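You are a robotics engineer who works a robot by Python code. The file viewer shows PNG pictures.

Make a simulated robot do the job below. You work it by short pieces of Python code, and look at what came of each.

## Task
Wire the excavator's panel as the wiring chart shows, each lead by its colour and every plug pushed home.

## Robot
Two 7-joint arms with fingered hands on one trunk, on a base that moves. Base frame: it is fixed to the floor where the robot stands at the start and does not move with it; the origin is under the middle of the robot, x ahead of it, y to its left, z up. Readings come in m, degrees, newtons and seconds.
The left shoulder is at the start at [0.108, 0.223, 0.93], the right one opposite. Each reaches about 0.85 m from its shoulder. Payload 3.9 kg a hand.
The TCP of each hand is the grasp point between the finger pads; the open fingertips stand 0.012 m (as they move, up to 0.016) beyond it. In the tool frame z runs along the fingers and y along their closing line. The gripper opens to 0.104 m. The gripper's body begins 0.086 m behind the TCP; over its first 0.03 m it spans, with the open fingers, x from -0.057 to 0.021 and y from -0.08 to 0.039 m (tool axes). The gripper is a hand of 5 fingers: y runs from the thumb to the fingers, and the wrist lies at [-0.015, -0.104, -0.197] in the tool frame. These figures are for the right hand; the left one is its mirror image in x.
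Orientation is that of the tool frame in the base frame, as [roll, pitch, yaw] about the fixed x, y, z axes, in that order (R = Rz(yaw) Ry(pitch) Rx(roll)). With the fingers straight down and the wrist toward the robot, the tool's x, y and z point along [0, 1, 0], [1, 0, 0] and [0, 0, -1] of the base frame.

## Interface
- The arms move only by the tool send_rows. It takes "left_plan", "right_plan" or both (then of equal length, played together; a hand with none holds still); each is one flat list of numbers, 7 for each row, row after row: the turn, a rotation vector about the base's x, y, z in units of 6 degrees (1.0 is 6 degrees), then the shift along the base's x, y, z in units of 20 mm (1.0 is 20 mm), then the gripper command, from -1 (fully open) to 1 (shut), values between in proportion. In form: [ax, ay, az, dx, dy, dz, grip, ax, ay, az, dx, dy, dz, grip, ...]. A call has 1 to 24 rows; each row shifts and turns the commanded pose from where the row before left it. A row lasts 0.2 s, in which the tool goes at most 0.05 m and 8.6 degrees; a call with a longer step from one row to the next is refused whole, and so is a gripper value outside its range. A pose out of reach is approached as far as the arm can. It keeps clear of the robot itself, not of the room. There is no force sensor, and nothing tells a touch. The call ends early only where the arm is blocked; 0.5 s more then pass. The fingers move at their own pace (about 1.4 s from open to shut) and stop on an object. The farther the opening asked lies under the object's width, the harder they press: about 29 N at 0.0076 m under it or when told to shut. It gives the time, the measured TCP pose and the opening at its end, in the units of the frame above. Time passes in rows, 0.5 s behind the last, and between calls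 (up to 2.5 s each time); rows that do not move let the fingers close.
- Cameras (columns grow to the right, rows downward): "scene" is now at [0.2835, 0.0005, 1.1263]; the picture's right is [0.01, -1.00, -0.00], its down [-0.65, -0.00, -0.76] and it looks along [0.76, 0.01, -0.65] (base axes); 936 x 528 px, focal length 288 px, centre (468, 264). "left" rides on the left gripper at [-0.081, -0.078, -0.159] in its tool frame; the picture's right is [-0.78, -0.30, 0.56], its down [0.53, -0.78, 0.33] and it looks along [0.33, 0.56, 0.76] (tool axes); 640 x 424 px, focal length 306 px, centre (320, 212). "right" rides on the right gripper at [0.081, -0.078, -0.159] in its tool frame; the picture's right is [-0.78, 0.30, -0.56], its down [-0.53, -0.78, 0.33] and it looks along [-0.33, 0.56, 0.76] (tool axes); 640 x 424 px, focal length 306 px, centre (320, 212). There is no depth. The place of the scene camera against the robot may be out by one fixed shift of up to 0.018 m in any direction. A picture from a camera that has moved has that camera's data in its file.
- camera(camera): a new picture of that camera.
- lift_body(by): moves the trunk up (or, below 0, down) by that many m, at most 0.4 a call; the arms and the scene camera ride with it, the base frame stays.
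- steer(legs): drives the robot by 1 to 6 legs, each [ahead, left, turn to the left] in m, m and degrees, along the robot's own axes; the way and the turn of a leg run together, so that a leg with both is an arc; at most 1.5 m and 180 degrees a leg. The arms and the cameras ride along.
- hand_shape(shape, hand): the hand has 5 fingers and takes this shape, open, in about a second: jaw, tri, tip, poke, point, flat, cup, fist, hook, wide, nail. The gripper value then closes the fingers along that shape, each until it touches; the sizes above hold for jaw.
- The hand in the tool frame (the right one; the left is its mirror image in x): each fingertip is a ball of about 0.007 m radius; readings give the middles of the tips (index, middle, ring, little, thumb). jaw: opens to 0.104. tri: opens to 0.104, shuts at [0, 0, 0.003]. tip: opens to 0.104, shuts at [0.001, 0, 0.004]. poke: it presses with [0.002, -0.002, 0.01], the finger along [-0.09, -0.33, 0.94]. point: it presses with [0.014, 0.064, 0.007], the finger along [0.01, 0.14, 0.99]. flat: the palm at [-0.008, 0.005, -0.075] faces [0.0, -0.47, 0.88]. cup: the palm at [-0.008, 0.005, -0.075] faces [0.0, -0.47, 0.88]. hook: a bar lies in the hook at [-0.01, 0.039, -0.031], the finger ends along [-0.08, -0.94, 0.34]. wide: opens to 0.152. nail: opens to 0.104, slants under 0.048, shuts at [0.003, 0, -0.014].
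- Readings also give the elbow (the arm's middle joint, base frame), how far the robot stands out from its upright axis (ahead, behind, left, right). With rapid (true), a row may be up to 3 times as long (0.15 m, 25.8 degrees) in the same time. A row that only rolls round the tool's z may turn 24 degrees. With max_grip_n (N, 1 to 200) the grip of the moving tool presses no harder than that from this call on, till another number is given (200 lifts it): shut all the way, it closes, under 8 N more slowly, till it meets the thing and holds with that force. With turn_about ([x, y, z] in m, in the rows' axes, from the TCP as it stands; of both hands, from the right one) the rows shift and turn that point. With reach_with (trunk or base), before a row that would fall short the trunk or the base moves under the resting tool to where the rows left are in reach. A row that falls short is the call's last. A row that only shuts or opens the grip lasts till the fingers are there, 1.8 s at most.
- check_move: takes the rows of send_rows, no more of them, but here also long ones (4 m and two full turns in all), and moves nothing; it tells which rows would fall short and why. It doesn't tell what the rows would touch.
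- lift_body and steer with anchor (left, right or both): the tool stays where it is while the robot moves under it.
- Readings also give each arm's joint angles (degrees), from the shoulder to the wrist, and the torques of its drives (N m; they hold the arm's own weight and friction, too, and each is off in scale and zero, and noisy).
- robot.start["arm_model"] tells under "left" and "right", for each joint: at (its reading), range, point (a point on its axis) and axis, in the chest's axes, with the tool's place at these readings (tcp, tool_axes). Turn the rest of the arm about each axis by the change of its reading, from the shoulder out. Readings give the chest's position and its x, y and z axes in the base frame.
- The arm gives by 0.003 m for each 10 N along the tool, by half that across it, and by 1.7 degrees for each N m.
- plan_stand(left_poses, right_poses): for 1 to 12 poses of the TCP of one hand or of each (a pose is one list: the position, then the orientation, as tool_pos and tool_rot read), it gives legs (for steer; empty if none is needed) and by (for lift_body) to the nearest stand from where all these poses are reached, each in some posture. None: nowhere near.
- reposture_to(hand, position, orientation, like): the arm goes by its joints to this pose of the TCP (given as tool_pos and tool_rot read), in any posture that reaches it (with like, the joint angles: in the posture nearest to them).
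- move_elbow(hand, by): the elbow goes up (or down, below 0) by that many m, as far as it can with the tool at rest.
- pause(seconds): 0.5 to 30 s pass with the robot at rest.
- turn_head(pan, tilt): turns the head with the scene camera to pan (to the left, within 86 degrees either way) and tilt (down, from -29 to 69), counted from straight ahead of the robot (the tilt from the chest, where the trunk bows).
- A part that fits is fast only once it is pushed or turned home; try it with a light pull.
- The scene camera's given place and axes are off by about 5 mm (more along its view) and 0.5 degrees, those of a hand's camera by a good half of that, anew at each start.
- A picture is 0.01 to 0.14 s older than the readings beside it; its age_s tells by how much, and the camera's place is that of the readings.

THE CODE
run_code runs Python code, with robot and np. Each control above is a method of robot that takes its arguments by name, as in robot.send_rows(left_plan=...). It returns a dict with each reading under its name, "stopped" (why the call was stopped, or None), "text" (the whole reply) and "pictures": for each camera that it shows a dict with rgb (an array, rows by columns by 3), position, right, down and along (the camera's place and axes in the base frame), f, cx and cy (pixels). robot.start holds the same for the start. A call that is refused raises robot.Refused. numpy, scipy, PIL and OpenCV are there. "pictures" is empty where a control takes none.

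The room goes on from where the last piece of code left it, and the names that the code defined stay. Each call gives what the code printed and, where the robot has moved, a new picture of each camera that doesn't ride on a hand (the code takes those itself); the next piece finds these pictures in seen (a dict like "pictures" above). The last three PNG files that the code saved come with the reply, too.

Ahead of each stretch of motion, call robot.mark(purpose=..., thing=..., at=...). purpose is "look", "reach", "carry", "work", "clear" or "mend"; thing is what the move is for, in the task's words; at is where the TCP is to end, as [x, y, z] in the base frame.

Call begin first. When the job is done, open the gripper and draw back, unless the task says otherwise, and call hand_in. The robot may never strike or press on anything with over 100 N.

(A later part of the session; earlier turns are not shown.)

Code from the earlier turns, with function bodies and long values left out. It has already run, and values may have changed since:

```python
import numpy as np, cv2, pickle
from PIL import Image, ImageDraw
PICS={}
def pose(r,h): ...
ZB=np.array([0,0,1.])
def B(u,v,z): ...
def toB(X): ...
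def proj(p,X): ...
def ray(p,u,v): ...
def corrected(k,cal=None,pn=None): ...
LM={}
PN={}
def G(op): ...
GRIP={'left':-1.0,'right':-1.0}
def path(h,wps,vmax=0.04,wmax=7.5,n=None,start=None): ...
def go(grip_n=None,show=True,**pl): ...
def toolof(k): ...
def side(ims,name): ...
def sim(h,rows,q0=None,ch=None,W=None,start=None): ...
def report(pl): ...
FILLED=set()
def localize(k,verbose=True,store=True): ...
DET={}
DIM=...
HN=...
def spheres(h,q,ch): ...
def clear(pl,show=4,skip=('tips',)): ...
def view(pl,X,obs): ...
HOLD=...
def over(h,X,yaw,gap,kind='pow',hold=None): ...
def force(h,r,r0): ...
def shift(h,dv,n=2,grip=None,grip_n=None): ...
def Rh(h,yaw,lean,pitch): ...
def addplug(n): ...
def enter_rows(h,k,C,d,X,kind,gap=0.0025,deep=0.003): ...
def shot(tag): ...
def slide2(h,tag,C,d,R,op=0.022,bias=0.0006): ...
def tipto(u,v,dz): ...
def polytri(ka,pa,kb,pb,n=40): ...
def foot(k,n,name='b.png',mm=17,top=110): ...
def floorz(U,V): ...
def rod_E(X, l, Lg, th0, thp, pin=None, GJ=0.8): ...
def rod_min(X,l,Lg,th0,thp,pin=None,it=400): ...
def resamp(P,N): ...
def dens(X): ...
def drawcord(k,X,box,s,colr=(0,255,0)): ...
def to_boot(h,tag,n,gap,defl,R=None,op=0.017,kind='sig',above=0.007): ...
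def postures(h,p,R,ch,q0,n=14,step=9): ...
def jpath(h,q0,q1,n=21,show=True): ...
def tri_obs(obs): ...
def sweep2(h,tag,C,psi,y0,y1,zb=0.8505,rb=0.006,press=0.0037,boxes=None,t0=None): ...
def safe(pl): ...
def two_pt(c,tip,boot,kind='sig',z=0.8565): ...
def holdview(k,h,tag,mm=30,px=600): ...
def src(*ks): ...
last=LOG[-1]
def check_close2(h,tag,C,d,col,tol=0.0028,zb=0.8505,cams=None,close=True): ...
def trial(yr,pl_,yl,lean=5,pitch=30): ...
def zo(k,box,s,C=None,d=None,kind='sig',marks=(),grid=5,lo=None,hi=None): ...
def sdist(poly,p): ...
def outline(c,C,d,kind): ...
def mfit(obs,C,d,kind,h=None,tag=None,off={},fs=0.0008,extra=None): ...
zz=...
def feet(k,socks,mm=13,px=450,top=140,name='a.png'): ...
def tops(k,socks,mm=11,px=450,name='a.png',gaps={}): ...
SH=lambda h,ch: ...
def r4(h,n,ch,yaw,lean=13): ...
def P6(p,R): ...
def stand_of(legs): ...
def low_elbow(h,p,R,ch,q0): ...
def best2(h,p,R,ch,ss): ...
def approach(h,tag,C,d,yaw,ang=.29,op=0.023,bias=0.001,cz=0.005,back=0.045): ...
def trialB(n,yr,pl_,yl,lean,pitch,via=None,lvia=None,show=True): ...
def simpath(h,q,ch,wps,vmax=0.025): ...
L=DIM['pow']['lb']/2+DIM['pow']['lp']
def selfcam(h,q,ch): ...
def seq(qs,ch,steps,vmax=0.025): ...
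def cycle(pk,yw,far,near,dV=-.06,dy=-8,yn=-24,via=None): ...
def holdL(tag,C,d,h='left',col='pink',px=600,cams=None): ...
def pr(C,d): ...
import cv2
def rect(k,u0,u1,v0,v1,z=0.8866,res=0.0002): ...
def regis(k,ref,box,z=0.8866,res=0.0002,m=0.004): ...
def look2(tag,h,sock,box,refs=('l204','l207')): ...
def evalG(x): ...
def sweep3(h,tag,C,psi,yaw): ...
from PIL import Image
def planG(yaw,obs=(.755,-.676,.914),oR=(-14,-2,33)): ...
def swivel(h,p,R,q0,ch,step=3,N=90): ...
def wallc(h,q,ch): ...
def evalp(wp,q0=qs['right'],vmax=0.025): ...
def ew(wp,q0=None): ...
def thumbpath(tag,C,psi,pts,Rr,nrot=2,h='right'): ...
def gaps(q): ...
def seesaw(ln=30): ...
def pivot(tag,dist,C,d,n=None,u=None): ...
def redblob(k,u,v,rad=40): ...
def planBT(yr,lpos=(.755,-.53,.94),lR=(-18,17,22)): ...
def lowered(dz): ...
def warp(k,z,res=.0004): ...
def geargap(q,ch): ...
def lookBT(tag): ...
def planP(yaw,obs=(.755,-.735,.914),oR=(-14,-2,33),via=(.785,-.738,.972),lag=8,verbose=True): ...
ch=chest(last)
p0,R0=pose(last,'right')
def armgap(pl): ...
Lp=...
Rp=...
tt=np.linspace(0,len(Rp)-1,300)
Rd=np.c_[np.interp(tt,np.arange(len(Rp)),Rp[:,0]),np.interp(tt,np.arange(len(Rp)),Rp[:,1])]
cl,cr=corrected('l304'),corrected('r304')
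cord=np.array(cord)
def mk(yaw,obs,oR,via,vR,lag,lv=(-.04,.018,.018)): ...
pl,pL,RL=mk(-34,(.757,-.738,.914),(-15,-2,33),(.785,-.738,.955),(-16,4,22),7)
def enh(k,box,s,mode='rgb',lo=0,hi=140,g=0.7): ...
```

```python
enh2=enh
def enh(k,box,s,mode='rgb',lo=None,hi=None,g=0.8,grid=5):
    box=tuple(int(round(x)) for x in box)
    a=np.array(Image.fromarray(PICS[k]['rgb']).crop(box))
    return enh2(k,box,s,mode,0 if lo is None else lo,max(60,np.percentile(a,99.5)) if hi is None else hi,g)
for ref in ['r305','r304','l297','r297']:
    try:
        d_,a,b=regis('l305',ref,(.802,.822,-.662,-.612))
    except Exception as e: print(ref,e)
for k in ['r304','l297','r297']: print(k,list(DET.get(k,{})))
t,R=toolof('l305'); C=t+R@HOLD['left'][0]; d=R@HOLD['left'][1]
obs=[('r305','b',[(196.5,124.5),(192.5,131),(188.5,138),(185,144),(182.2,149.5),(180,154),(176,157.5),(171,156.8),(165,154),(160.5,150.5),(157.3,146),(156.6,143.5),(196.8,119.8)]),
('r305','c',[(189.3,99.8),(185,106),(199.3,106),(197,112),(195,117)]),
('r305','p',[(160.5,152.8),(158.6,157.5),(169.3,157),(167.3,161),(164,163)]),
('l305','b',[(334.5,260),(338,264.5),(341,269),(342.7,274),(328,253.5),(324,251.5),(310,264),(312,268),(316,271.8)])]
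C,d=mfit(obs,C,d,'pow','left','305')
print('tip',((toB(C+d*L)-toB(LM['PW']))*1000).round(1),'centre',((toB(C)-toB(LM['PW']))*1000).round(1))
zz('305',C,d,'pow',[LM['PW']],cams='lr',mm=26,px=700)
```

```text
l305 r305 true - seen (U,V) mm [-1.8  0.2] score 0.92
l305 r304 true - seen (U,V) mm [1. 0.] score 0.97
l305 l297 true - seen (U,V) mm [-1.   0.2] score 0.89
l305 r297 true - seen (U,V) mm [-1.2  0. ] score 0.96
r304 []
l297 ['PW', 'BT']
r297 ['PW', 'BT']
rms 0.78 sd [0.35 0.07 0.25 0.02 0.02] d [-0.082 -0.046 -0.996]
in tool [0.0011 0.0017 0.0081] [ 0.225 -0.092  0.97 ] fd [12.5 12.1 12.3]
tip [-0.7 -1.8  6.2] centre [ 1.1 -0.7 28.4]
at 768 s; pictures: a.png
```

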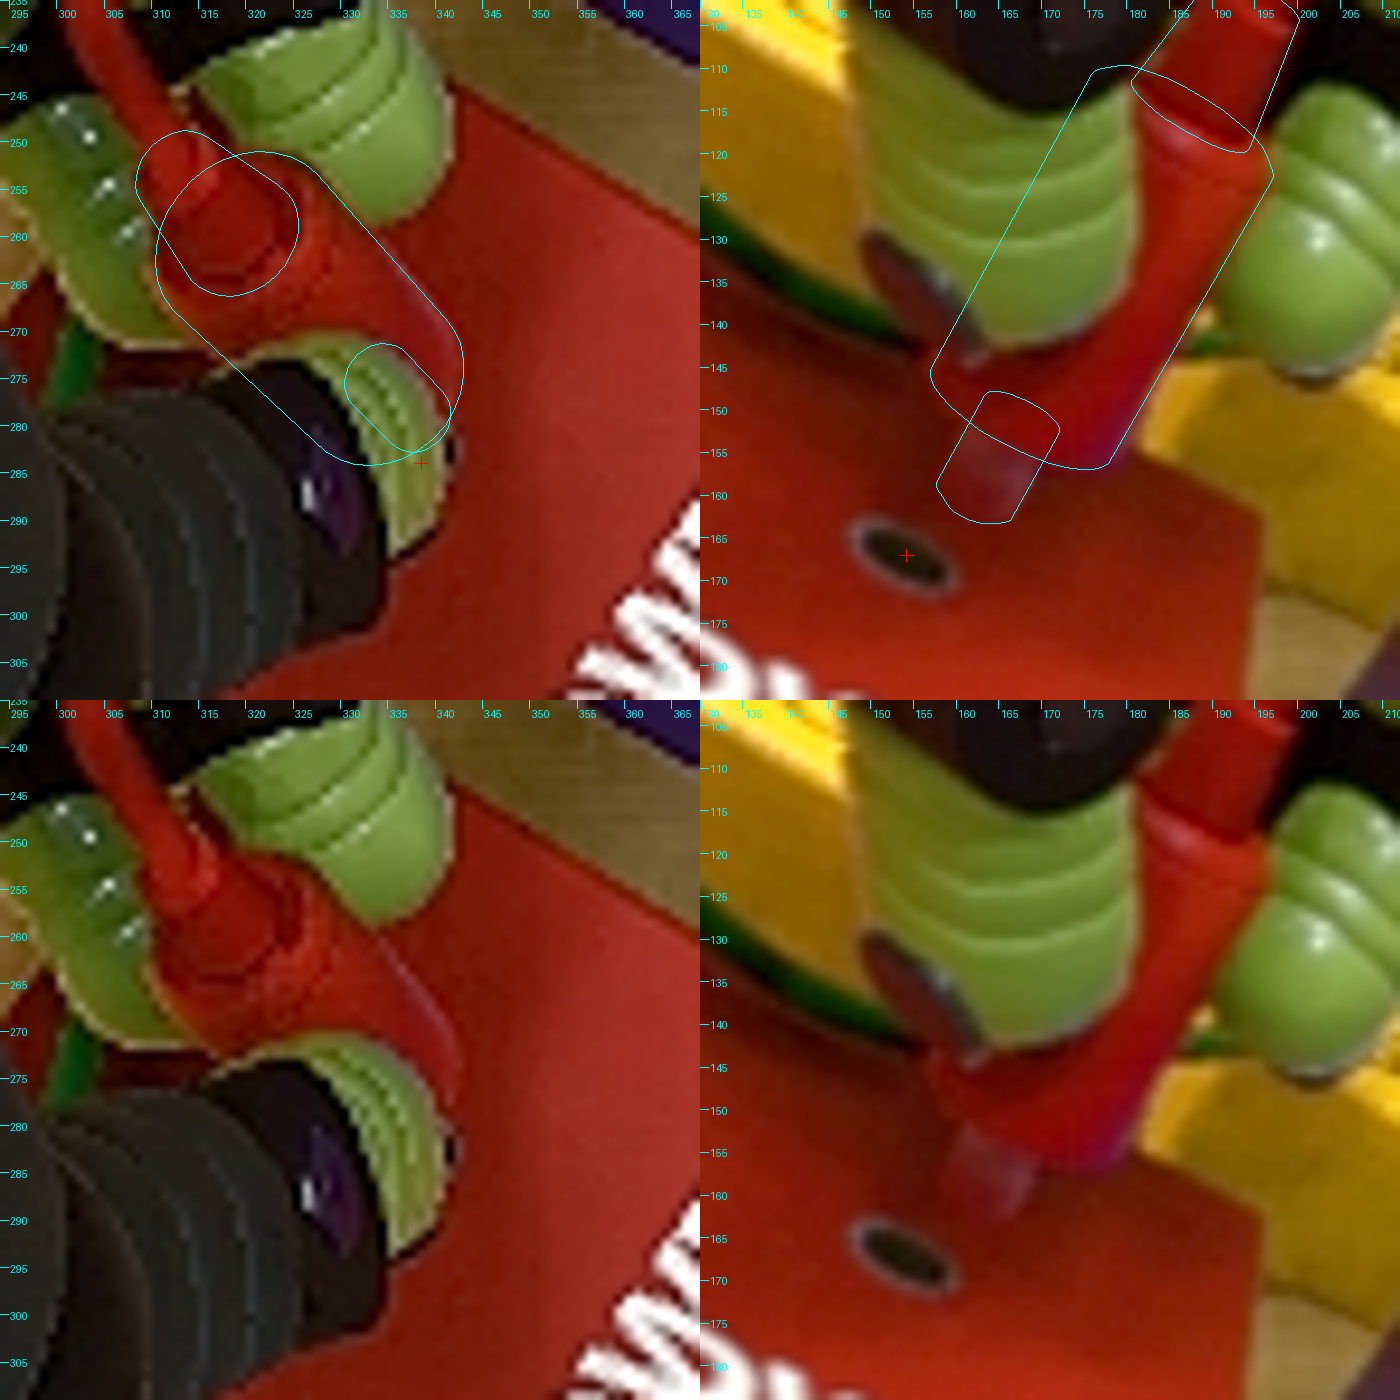

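```python
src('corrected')
PN['l305']=np.r_[B(-0.0011,0.0001,0),0,0,0]
d_,a,b=regis('l305','r297',(.802,.822,-.662,-.612)); d_,a,b=regis('r305','r297',(.802,.822,-.662,-.612))
C,d=mfit(obs,C,d,'pow','left','305')
print('tip',((toB(C+d*L)-toB(LM['PW']))*1000).round(1),'centre',((toB(C)-toB(LM['PW']))*1000).round(1))
th=np.arange(49)*np.pi/24
im=enh('l305',(320,262,355,297),20); dr=ImageDraw.Draw(im); c=corrected('l305')
for rb in (0.003,0.004): dr.line([tuple((p-[320,262])*20) for p in proj(c,LM['PW']+rb*np.stack([np.cos(th),np.sin(th),0*th],1))],fill=(0,255,255))
im2=enh('r305',(140,145,175,180),20); dr=ImageDraw.Draw(im2); c=corrected('r305')
for rb in (0.003,0.004): dr.line([tuple((p-[140,145])*20) for p in proj(c,LM['PW']+rb*np.stack([np.cos(th),np.sin(th),0*th],1))],fill=(0,255,255))
side([im,im2],'a.png'); print(DIM['pow'])
```

```text
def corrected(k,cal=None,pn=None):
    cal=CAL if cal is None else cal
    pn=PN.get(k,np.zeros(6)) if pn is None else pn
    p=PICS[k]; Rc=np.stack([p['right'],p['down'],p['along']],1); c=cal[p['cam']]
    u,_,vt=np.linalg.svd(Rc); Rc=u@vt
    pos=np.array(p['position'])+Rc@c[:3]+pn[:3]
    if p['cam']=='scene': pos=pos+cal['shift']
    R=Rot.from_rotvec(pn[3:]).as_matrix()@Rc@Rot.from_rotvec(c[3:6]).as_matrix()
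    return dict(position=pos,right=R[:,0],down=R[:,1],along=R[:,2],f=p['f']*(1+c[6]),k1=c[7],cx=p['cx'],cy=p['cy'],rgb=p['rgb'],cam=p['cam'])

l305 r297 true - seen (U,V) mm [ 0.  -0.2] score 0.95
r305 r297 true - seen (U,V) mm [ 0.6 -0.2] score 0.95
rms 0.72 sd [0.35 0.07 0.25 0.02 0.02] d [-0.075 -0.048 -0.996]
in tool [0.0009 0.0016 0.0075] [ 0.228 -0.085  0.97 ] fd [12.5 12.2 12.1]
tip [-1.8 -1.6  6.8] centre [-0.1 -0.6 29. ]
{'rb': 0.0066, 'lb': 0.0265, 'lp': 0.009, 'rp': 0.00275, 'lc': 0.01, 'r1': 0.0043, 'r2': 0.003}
at 768 s; pictures: a.png
```

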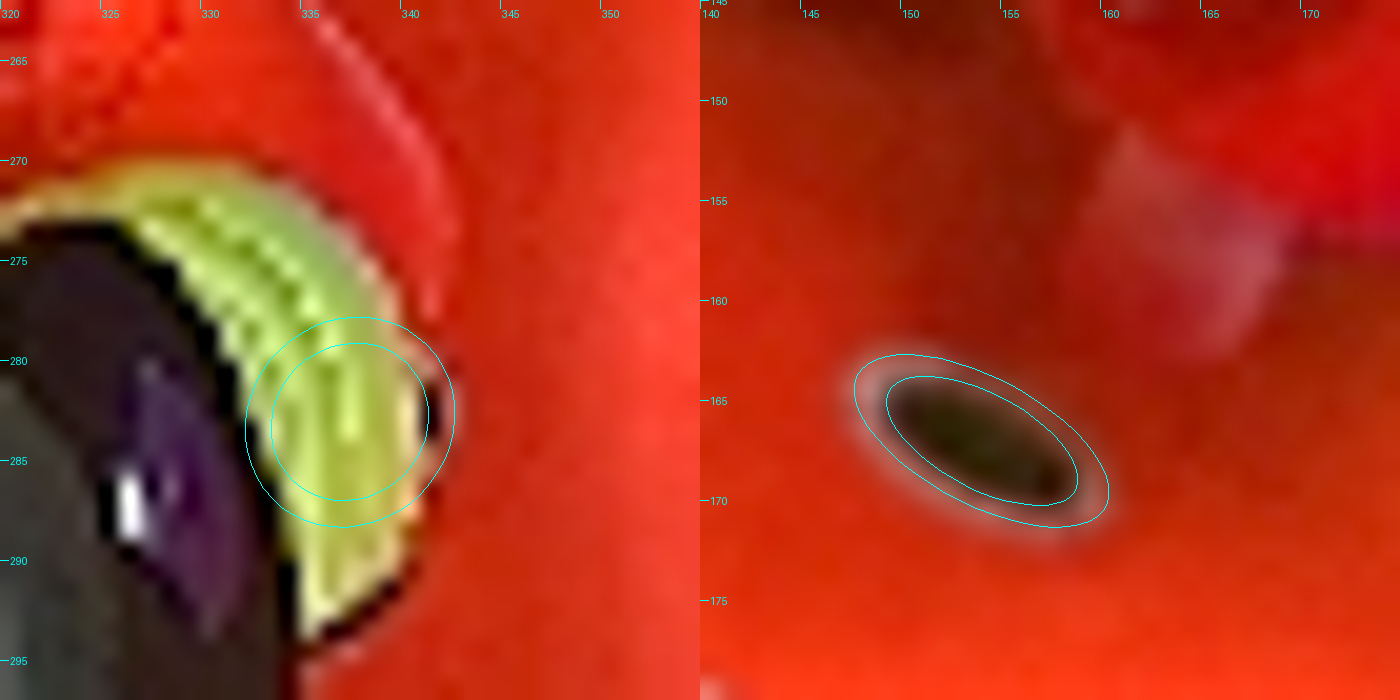

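```python
t,R=toolof('l305'); HOLD['left']=(R.T@(C-t),R.T@d)
rows,pn=enter_rows('left','305',C,d,LM['PW'],'pow',gap=.0025,deep=.003)
pl=dict(left=rows); report(pl); clear(pl,5); print('gear',min(geargap(x[0],ch)[:3] for x in sim('left',pl['left'])))
if safe(pl):
    robot.mark(purpose='carry',thing='red plug into driver POWER',at=(pn-ZB*.0055).round(4).tolist())
    r0=last; r=go(**pl); print(force('left',r,r0), r['left_fingertips'])
    FILLED.add('PW'); shot('306'); PN['l306']=PN['l305'].copy(); PN['r306']=PN['r305'].copy()
    regis('l306','r297',(.802,.822,-.662,-.612)); regis('r306','r305',(.802,.822,-.662,-.612))
    t,R=toolof('l306'); C=t+R@HOLD['left'][0]; d=R@HOLD['left'][1]; print('predicted tip',((toB(C+d*L)-toB(LM['PW']))*1000).round(1),toB(d).round(3))
    zz('306',C,d,'pow',[LM['PW']],cams='lr',mm=26,px=700)
```

```text
turn 5.1 shift mm [-0.5  0.2 -4.2]
left 6 q [ 80. -15. -86.  47.  51. -49.  57.] elbow end [ 0.68 -0.23  1.11] minV -0.232 minZ 1.113 wrist [ 0.76 -0.52  1.09] err 0.0 margin 8.0
[(0.01, 'l:pOD', 5, 'little'), (0.028, 'l:pOC', 5, 'little'), (0.047, 'l:pBT', 5, 'fing'), (0.053, 'l:pBucket', 5, 'little'), (0.055, 'l:pOB', 5, 'little')]
gear (np.float64(0.0751), np.float64(0.0932), np.float64(0.1118))
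safe
t 769.3 stopped None base [0.3949, -0.1463, 2.2] chest [0.3777, -0.15, 1.1794]
  left [0.9857, -0.3619, 0.9144] [175.1, 13.6, 72.3] open 0.0066 q [79.5, -15.3, -85.8, 46.5, 51.7, -49.3, 56.7] elbow [0.7127, -0.0159, 1.1143]
(array([-2.1,  4.5,  5.2]), array([-1.98, -0.66, -0.76, -0.93,  0.13, -0.22, -0.06])) [[-0.0092, 0.0107, 0.0042], [0.0091, 0.0104, 0.0044], [0.0251, -0.005, -0.0653], [0.0371, -0.0049, -0.0709], [0.0002, -0.0098, 0.0017]]
l306 r297 true - seen (U,V) mm [-0.6  0.4] score 0.96
r306 r305 true - seen (U,V) mm [0. 0.] score 0.97
predicted tip [ 0.2 -1.  -1.6] [-0.006 -0.006 -1.   ]
at 769 s; pictures: scene, a.png
```

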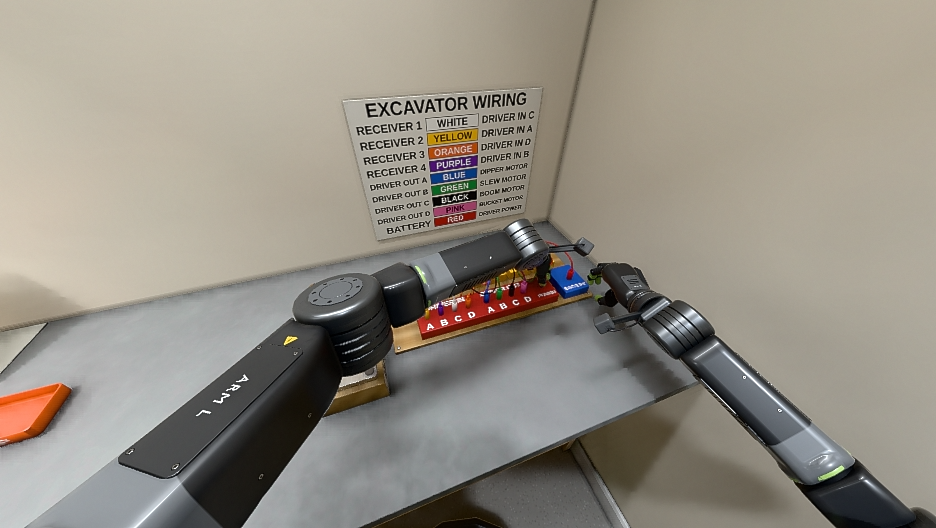

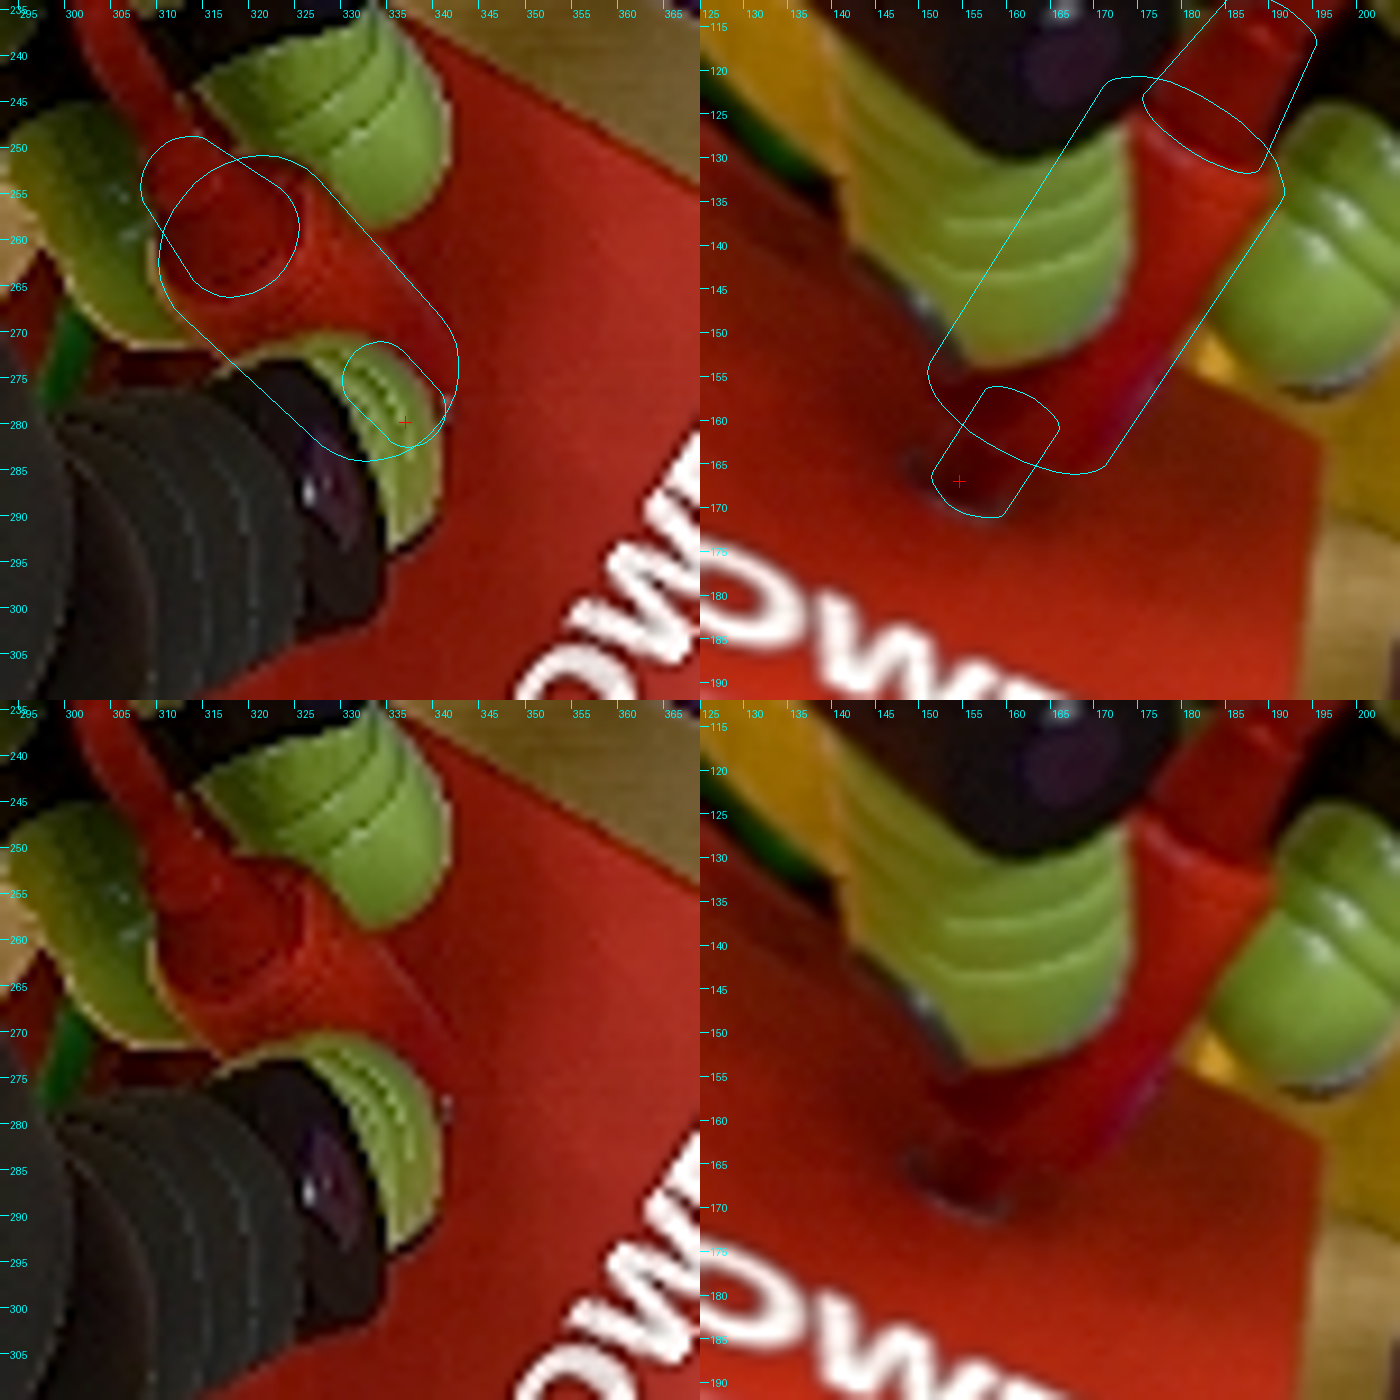

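```python
box=(140,145,180,180)
ims=[enh('r306',box,14,hi=110,g=0.7),enh('r306',box,14,'b',0,25,0.8),enh('r306',box,14,'r',20,110,1)]
c=corrected('r306')
dr=ImageDraw.Draw(ims[2])
for rb in (0.003,): dr.line([tuple((p-[140,145])*14) for p in proj(c,LM['PW']+rb*np.stack([np.cos(th),np.sin(th),0*th],1))],fill=(0,255,255))
side(ims,'a.png')
Image.fromarray(PICS['r306']['rgb']).crop((0,0,400,300)).resize((1200,900),Image.BICUBIC).save('b.png')
```

```text
at 769 s; pictures: a.png, b.png
```

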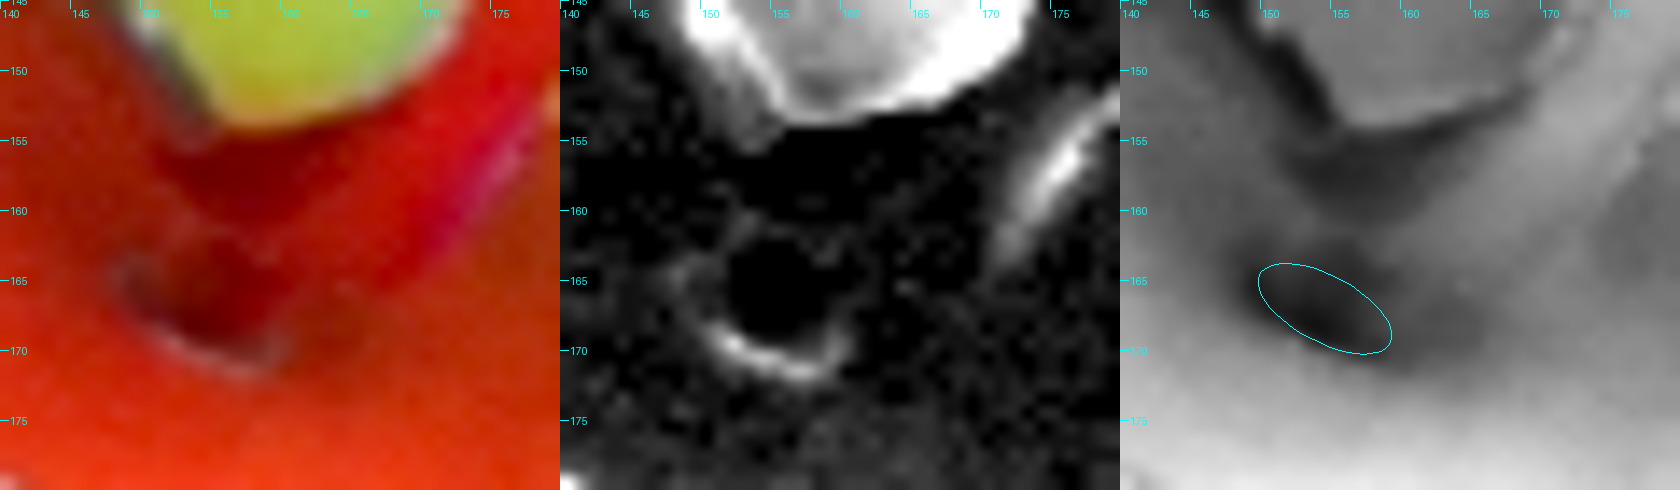

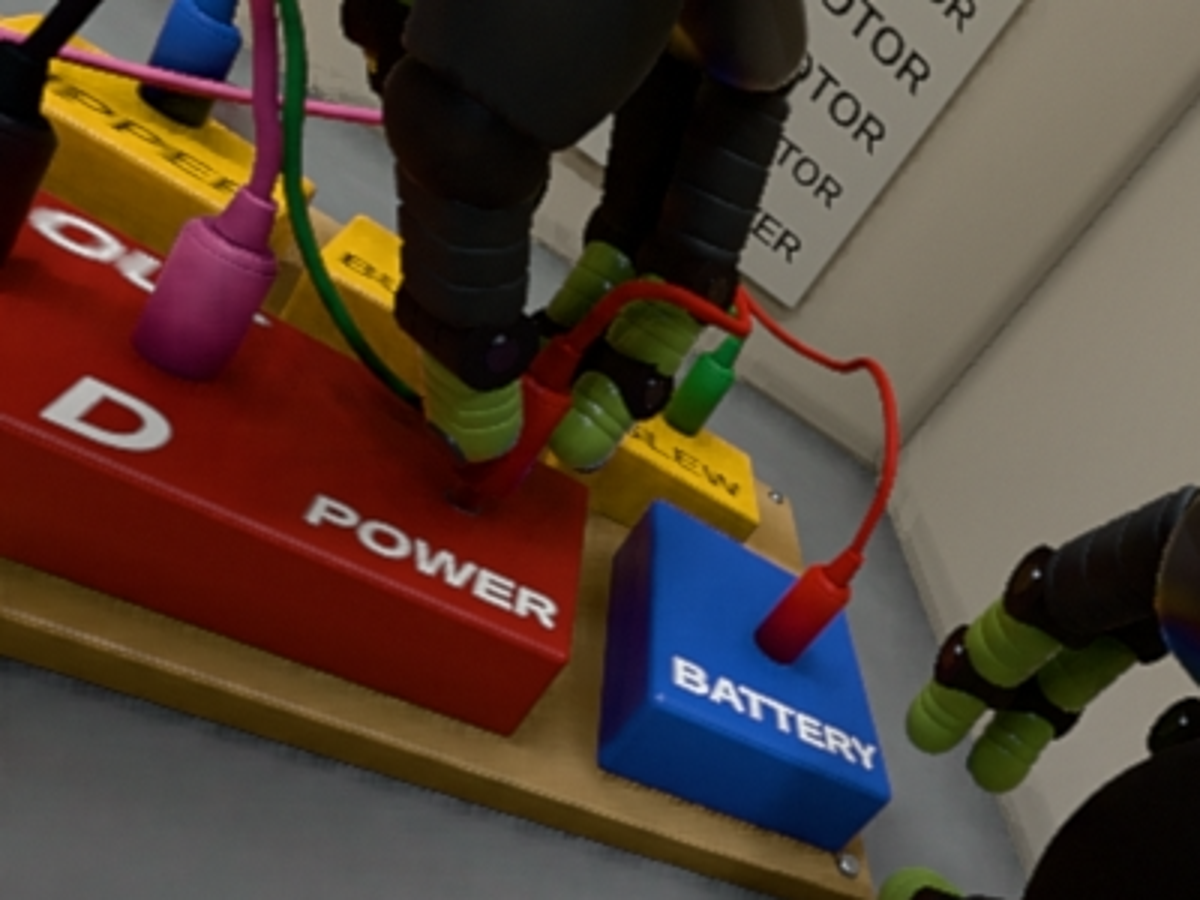

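```python
p,R=pose(last,'left')
dv=B(0,0.0008,-0.017)
rows=np.zeros((5,7)); rows[:,3:6]=dv/0.02/5; rows[:,6]=1
pl=dict(left=rows); report(pl)
if safe(pl):
    robot.mark(purpose='work',thing='red plug into driver POWER',at=(p-ZB*.0075).round(4).tolist())
    r=shift('left',dv,n=5,grip_n=12); print(force('left',r,r0))
    shot('307'); PN['l307']=PN['l305'].copy(); PN['r307']=PN['r305'].copy()
    regis('l307','r297',(.802,.822,-.662,-.612)); regis('r307','r305',(.802,.822,-.662,-.612))
    t,R=toolof('l307'); C=t+R@HOLD['left'][0]; d=R@HOLD['left'][1]; print('predicted tip',((toB(C+d*L)-toB(LM['PW']))*1000).round(1),toB(d).round(3))
    Cs=LM['PW']+ZB*DIM['pow']['lb']/2
    zz('307',Cs,-ZB,'pow',[LM['PW']],cams='lr',mm=26,px=700)
```

```text
left 5 q [ 78. -16. -87.  45.  51. -48.  57.] elbow end [ 0.67 -0.23  1.1 ] minV -0.232 minZ 1.104 wrist [ 0.76 -0.52  1.08] err 0.0 margin 7.0
safe
t 770.7 stopped None base [0.3949, -0.1463, 2.2] chest [0.3759, -0.1491, 1.1796]
 moved mm [ -3.6   1.  -10.6] asked [  0.    0.8 -17. ] F (array([-0.2,  0.6, 10.4]), array([-5.77,  0.97, -2.84, -0.91,  0.3 , -1.03, -0.16])) open 0.0081 [[-0.0092, 0.0107, 0.0042], [0.01, 0.0102, 0.0038], [-0.0007, -0.0092, 0.0021]]
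(array([-2.3,  5.3, 15.7]), array([-7.75,  0.31, -3.6 , -1.84,  0.43, -1.25, -0.22]))
l307 r297 true - seen (U,V) mm [1.2 0.2] score 0.94
r307 r305 true - seen (U,V) mm [-2.6  0.4] score 0.98
predicted tip [ -2.1  -0.4 -12.7] [-0.002 -0.011 -1.   ]
at 771 s; pictures: scene, a.png
```

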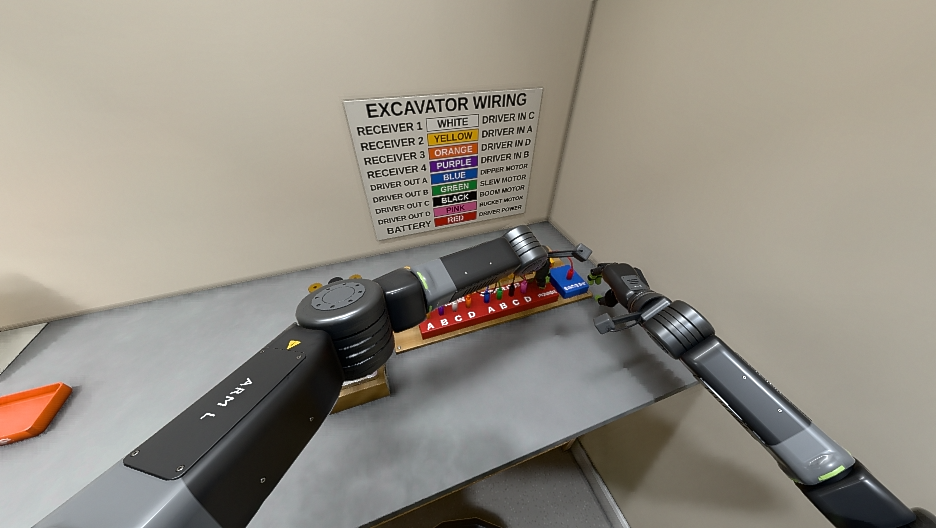

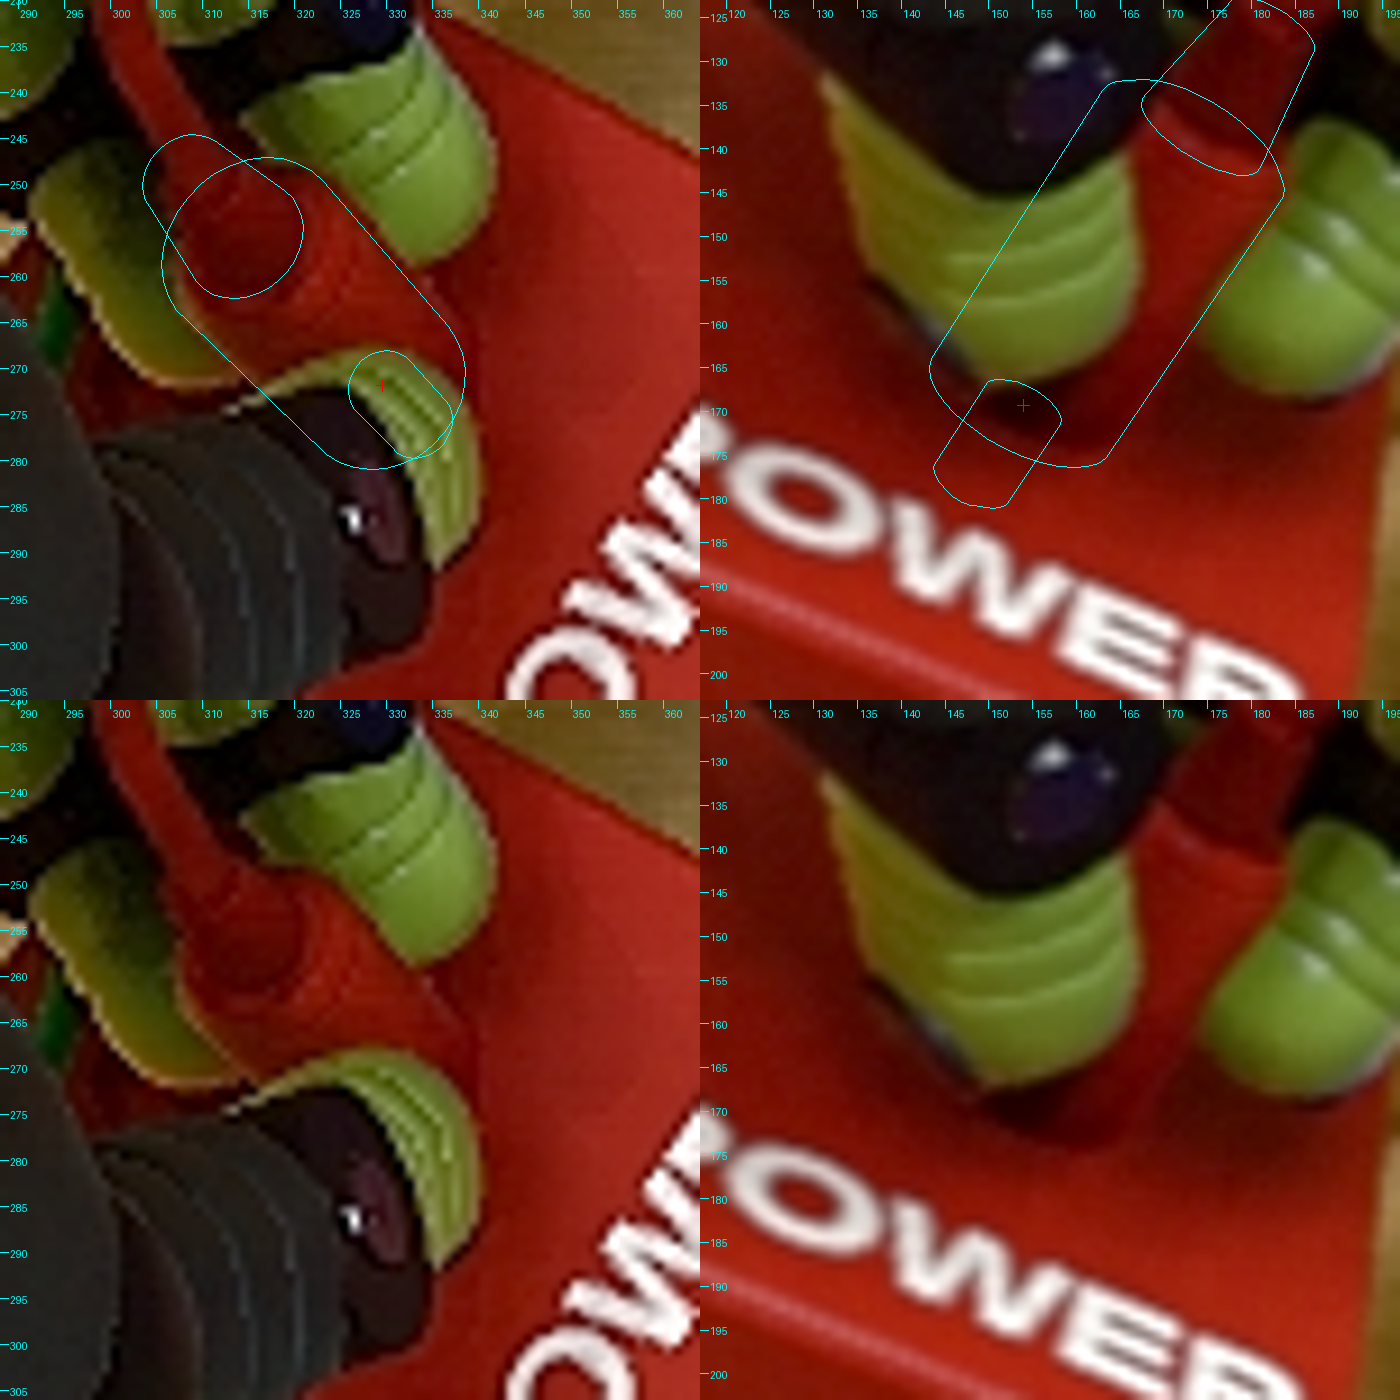

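```python
PN['l307']=np.r_[B(0.0001,0.0003,0),0,0,0]
regis('l307','r297',(.802,.822,-.662,-.612))
rows,tg=to_boot('left','307','PW',0.001,0.007,op=.021,kind='pow',above=.008)
# the trunk springs forward again as the load comes off
pl=dict(left=rows); report(pl); clear(pl,4); print(rows.round(2))
t,R=toolof('l307'); print('axis in tool',(R.T@-ZB).round(3))
```

```text
l307 r297 true - seen (U,V) mm [0. 0.] score 0.94
shift [ 2.1 -1.  21.4]
left 4 q [ 81. -15. -85.  47.  52. -50.  56.] elbow end [ 0.68 -0.23  1.12] minV -0.23 minZ 1.11 wrist [ 0.76 -0.52  1.11] err 0.0 margin 8.0
[(0.007, 'l:pOD', 0, 'little'), (0.025, 'l:pOC', 0, 'little'), (0.048, 'l:pBT', 0, 'fing'), (0.052, 'l:pBucket', 0, 'little')]
[[ 0.    0.    0.    0.    0.    0.35  0.6 ]
 [ 0.    0.    0.    0.03 -0.    0.29  0.6 ]
 [ 0.    0.    0.    0.06 -0.01  0.54  0.6 ]
 [ 0.    0.    0.    0.03 -0.    0.24  0.6 ]]
axis in tool [ 0.238 -0.09   0.967]
at 771 s; pictures: none, as the robot has not moved
```

```python
rows[1:,3:5]*=0.55
pl=dict(left=rows)
if safe(pl):
    robot.mark(purpose='reach',thing='shoulder of the red plug in driver POWER',at=tg.round(4).tolist())
    r=go(**pl); shot('308'); PN['l308']=PN['l305'].copy(); PN['r308']=PN['r305'].copy()
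    dd,_,_=regis('l308','r297',(.802,.822,-.662,-.612)); PN['l308'][:3]+=B(dd[0],dd[1],0); regis('r308','r305',(.802,.822,-.662,-.612))
    t,R=toolof('l308'); Xb=LM['PW']+ZB*(0.001+DIM['pow']['lb']+0.008); print('boot in tool',(R.T@(Xb-t)*1000).round(1), np.array(r['left_fingertips'])[[0,1,4]].tolist())
    zz('308',Cs,-ZB,'pow',[LM['PW']],cams='lr',mm=30,px=700,X=LM['PW']+ZB*0.02)
```

```text
safe
t 772.6 stopped None base [0.3949, -0.1463, 2.2] chest [0.3787, -0.1499, 1.1807]
  left [0.9863, -0.3616, 0.9241] [175.2, 13.8, 72.3] open 0.0226 q [80.1, -14.9, -84.4, 47.3, 51.7, -50.7, 56.2] elbow [0.7177, -0.0149, 1.1162]
l308 r297 true - seen (U,V) mm [ 0.  -0.4] score 0.95
r308 r305 true - seen (U,V) mm [-2.2  0.8] score 0.99
boot in tool [-0.5  1.7  3.7] [[-0.009, 0.0166, 0.004], [0.0082, 0.0175, 0.0046], [0.0004, -0.0188, 0.0033]]
at 773 s; pictures: scene, a.png
```

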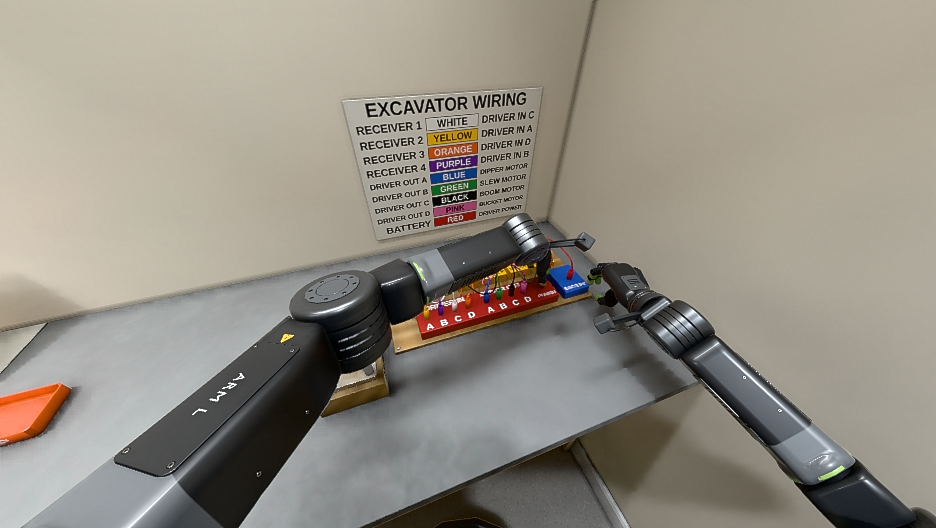

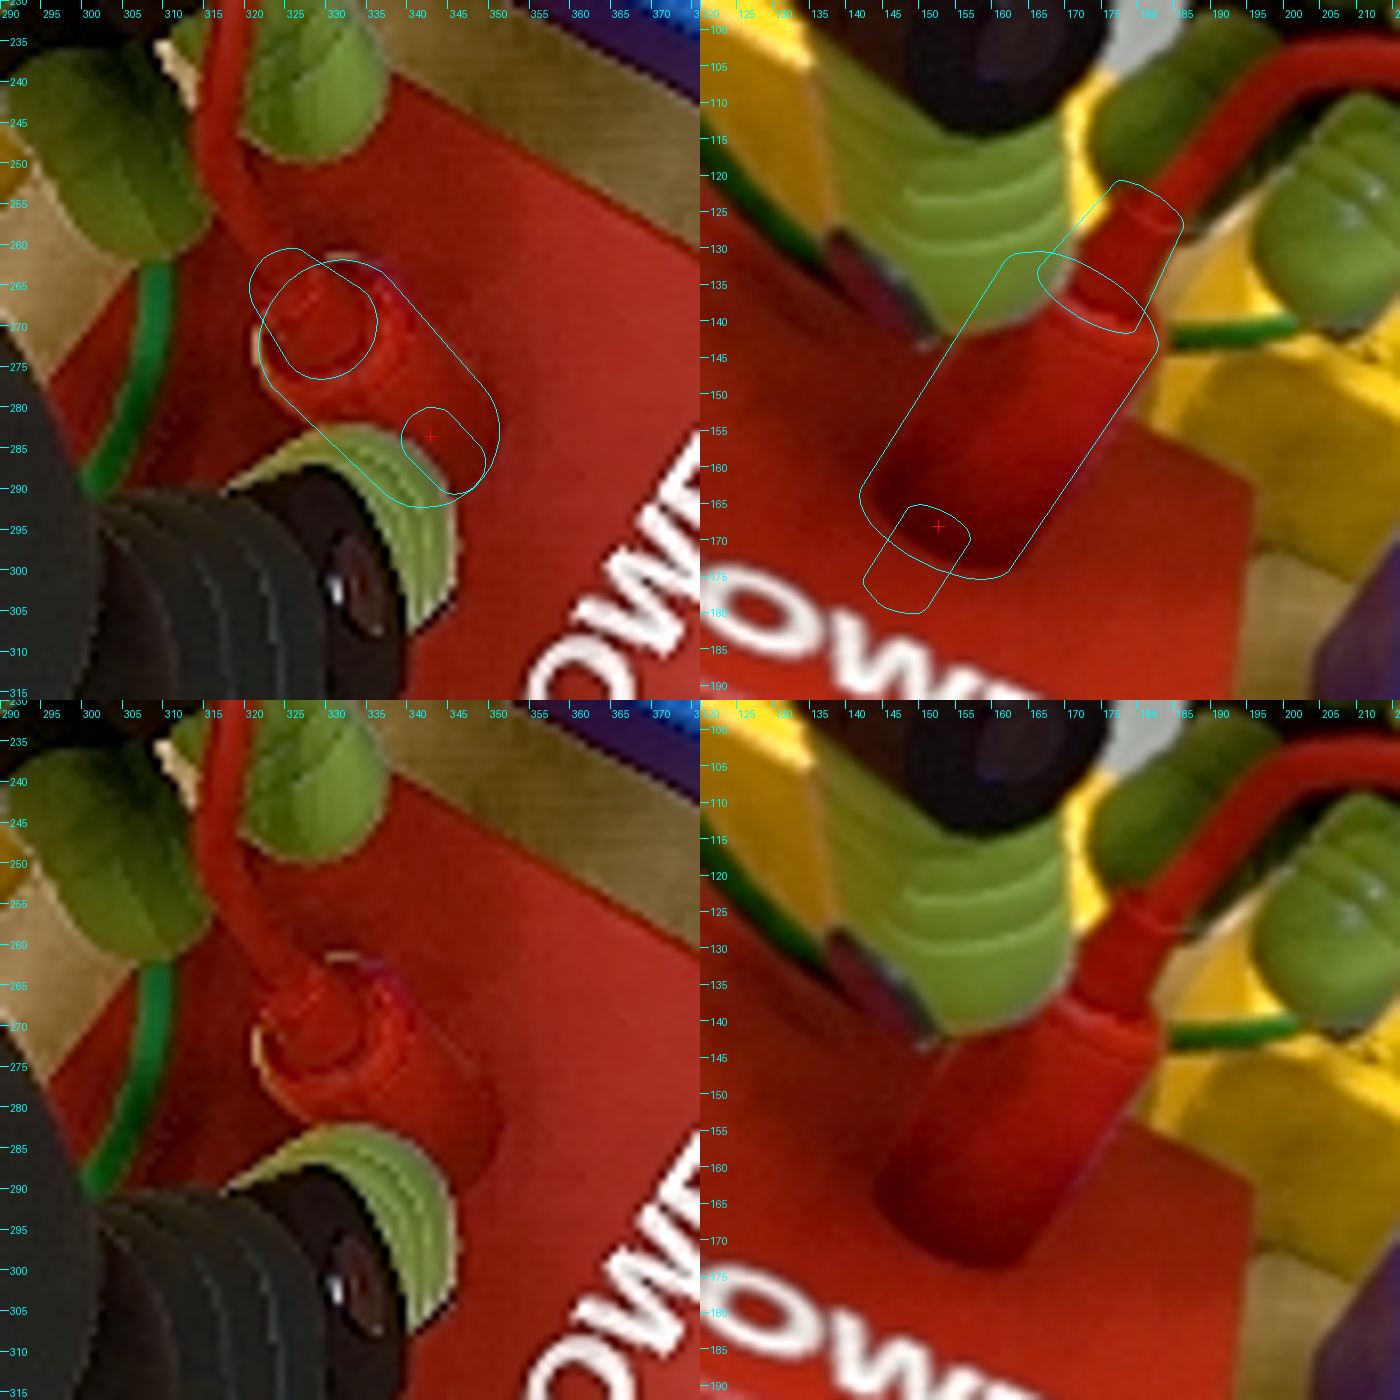

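```python
p,R=pose(last,'left')
robot.mark(purpose='work',thing='red plug home in driver POWER',at=(p-ZB*0.006).round(4).tolist())
r0=last
rows=np.zeros((6,7)); rows[:,6]=1; rows[1:,5]=-0.0165/.02/5
r=go(grip_n=8,left=rows)
print((toB(pose(r,'left')[0])-toB(p))*1000, force('left',r,r0), np.array(r['left_fingertips'])[[0,1,4]])
shot('309'); PN['l309']=PN['l305'].copy(); PN['r309']=PN['r305'].copy()
def alignto(k,ref,box):
    a=cv2.cvtColor(PICS[k]['rgb'],cv2.COLOR_RGB2GRAY).astype(np.float32); b=cv2.cvtColor(PICS[ref]['rgb'],cv2.COLOR_RGB2GRAY).astype(np.float32)
    m=np.zeros(a.shape,np.uint8); m[box[1]:box[3],box[0]:box[2]]=1; W=np.eye(2,3,dtype=np.float32)
    cc,W=cv2.findTransformECC(b,a,W,cv2.MOTION_TRANSLATION,(3,60,1e-5),m,3); print(k,W[:,2].round(2),round(cc,3)); return W
ims=[]
for k in ['r307','r308','r309']:
    W=alignto(k,'r305',(100,168,190,205)); img=cv2.warpAffine(PICS[k]['rgb'],W,(640,424),flags=cv2.INTER_CUBIC|cv2.WARP_INVERSE_MAP); PICS['x']=dict(rgb=img)
    im=enh('x',(130,130,190,190),9,hi=150,g=0.7); dr=ImageDraw.Draw(im)
    dr.line([tuple((q-[130,130])*9) for q in proj(corrected('r305'),LM['PW']+0.0066*np.stack([np.cos(th),np.sin(th),0*th],1))],fill=(0,255,255)); ims.append(im)
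del PICS['x']; side(ims,'a.png')
```

```text
t 775.0 stopped None base [0.3949, -0.1463, 2.2] chest [0.375, -0.1485, 1.1807]
  left [0.9856, -0.3595, 0.9193] [174.3, 13.4, 72.1] open 0.0003 q [79.4, -15.2, -84.6, 46.7, 50.4, -49.6, 56.3] elbow [0.7182, -0.0173, 1.1137]
[-0.04    2.2132 -4.8   ] (array([ 2.3,  3.1, 20.1]), array([-11.7 ,  -0.83,  -5.13,  -0.73,   1.33,  -1.84,  -0.16])) [[-0.01    0.0038  0.0035]
 [ 0.0091  0.0073  0.0048]
 [-0.0007 -0.0078  0.0029]]
r307 [1.16 0.18] 0.991
r308 [0.25 0.03] 0.997
r309 [1.83 0.67] 0.992
at 775 s; pictures: scene, a.png
```

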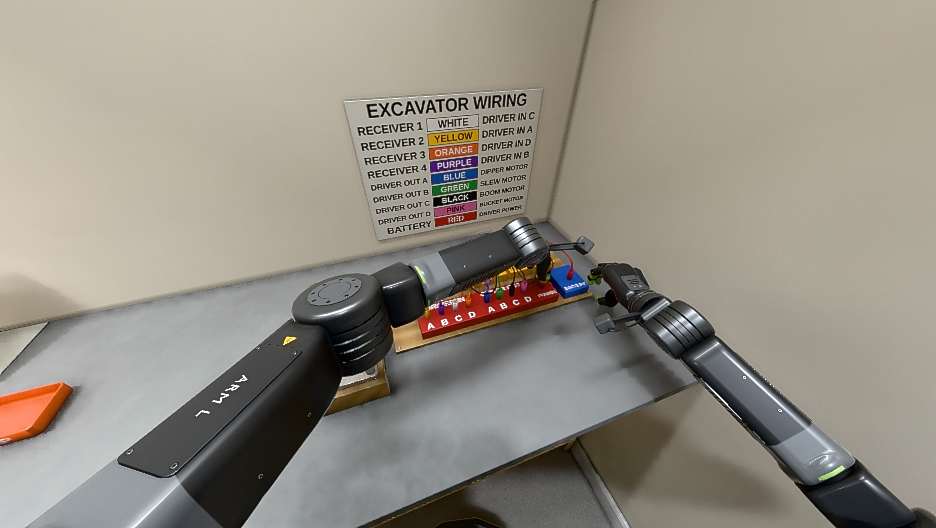

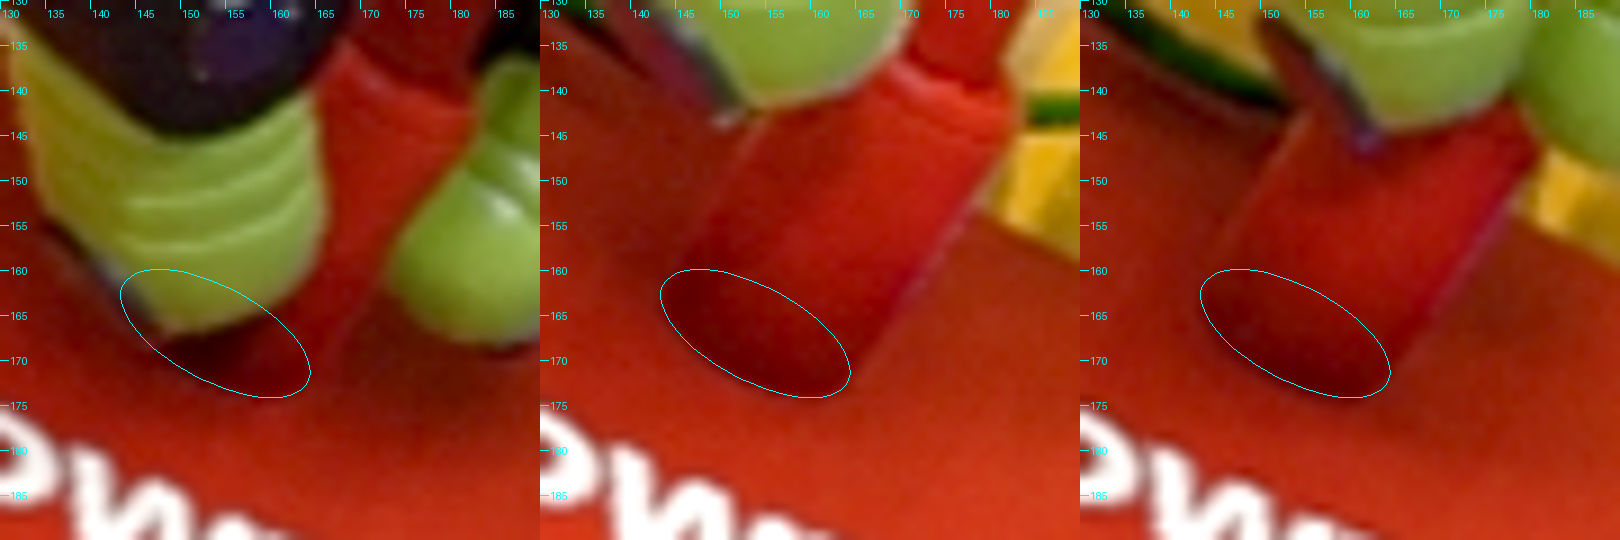

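```python
p,R=pose(last,'left')
robot.mark(purpose='work',thing='red plug in driver POWER, light pull',at=(p+ZB*0.005).round(4).tolist())
r=shift('left',ZB*0.0165,n=4); print(force('left',r,r0))
shot('310'); PN['l310']=PN['l305'].copy(); PN['r310']=PN['r305'].copy()
ims=[]
for k in ['r308','r309','r310']:
    W=alignto(k,'r305',(100,168,190,205)); img=cv2.warpAffine(PICS[k]['rgb'],W,(640,424),flags=cv2.INTER_CUBIC|cv2.WARP_INVERSE_MAP); PICS['x']=dict(rgb=img)
    im=enh('x',(130,130,190,190),9,hi=150,g=0.7); dr=ImageDraw.Draw(im)
    dr.line([tuple((q-[130,130])*9) for q in proj(corrected('r305'),LM['PW']+0.0066*np.stack([np.cos(th),np.sin(th),0*th],1))],fill=(0,255,255)); ims.append(im)
del PICS['x']; side(ims,'a.png')
side([Image.fromarray(PICS['l310']['rgb']),Image.fromarray(PICS['r310']['rgb'])],'b.png')
```

```text
t 776.4 stopped None base [0.3949, -0.1463, 2.2] chest [0.3792, -0.1516, 1.1799]
 moved mm [-1.6 -0.3  2.8] asked [ 0.   0.  16.5] F (array([ -1.2,  -2.7, -22. ]), array([12.3 ,  0.  ,  6.13,  1.04, -1.08,  2.02,  0.17])) open 0.0003 [[-0.0083, 0.0031, 0.0045], [0.0091, 0.0073, 0.0048], [0.001, -0.0089, 0.0027]]
(array([ 0.7,  0.6, -1.6]), array([ 0.6 , -0.83,  1.  ,  0.31,  0.25,  0.18,  0.01]))
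r308 [0.25 0.03] 0.997
r309 [1.83 0.67] 0.992
r310 [0.21 0.28] 0.996
at 777 s; pictures: scene, a.png, b.png
```

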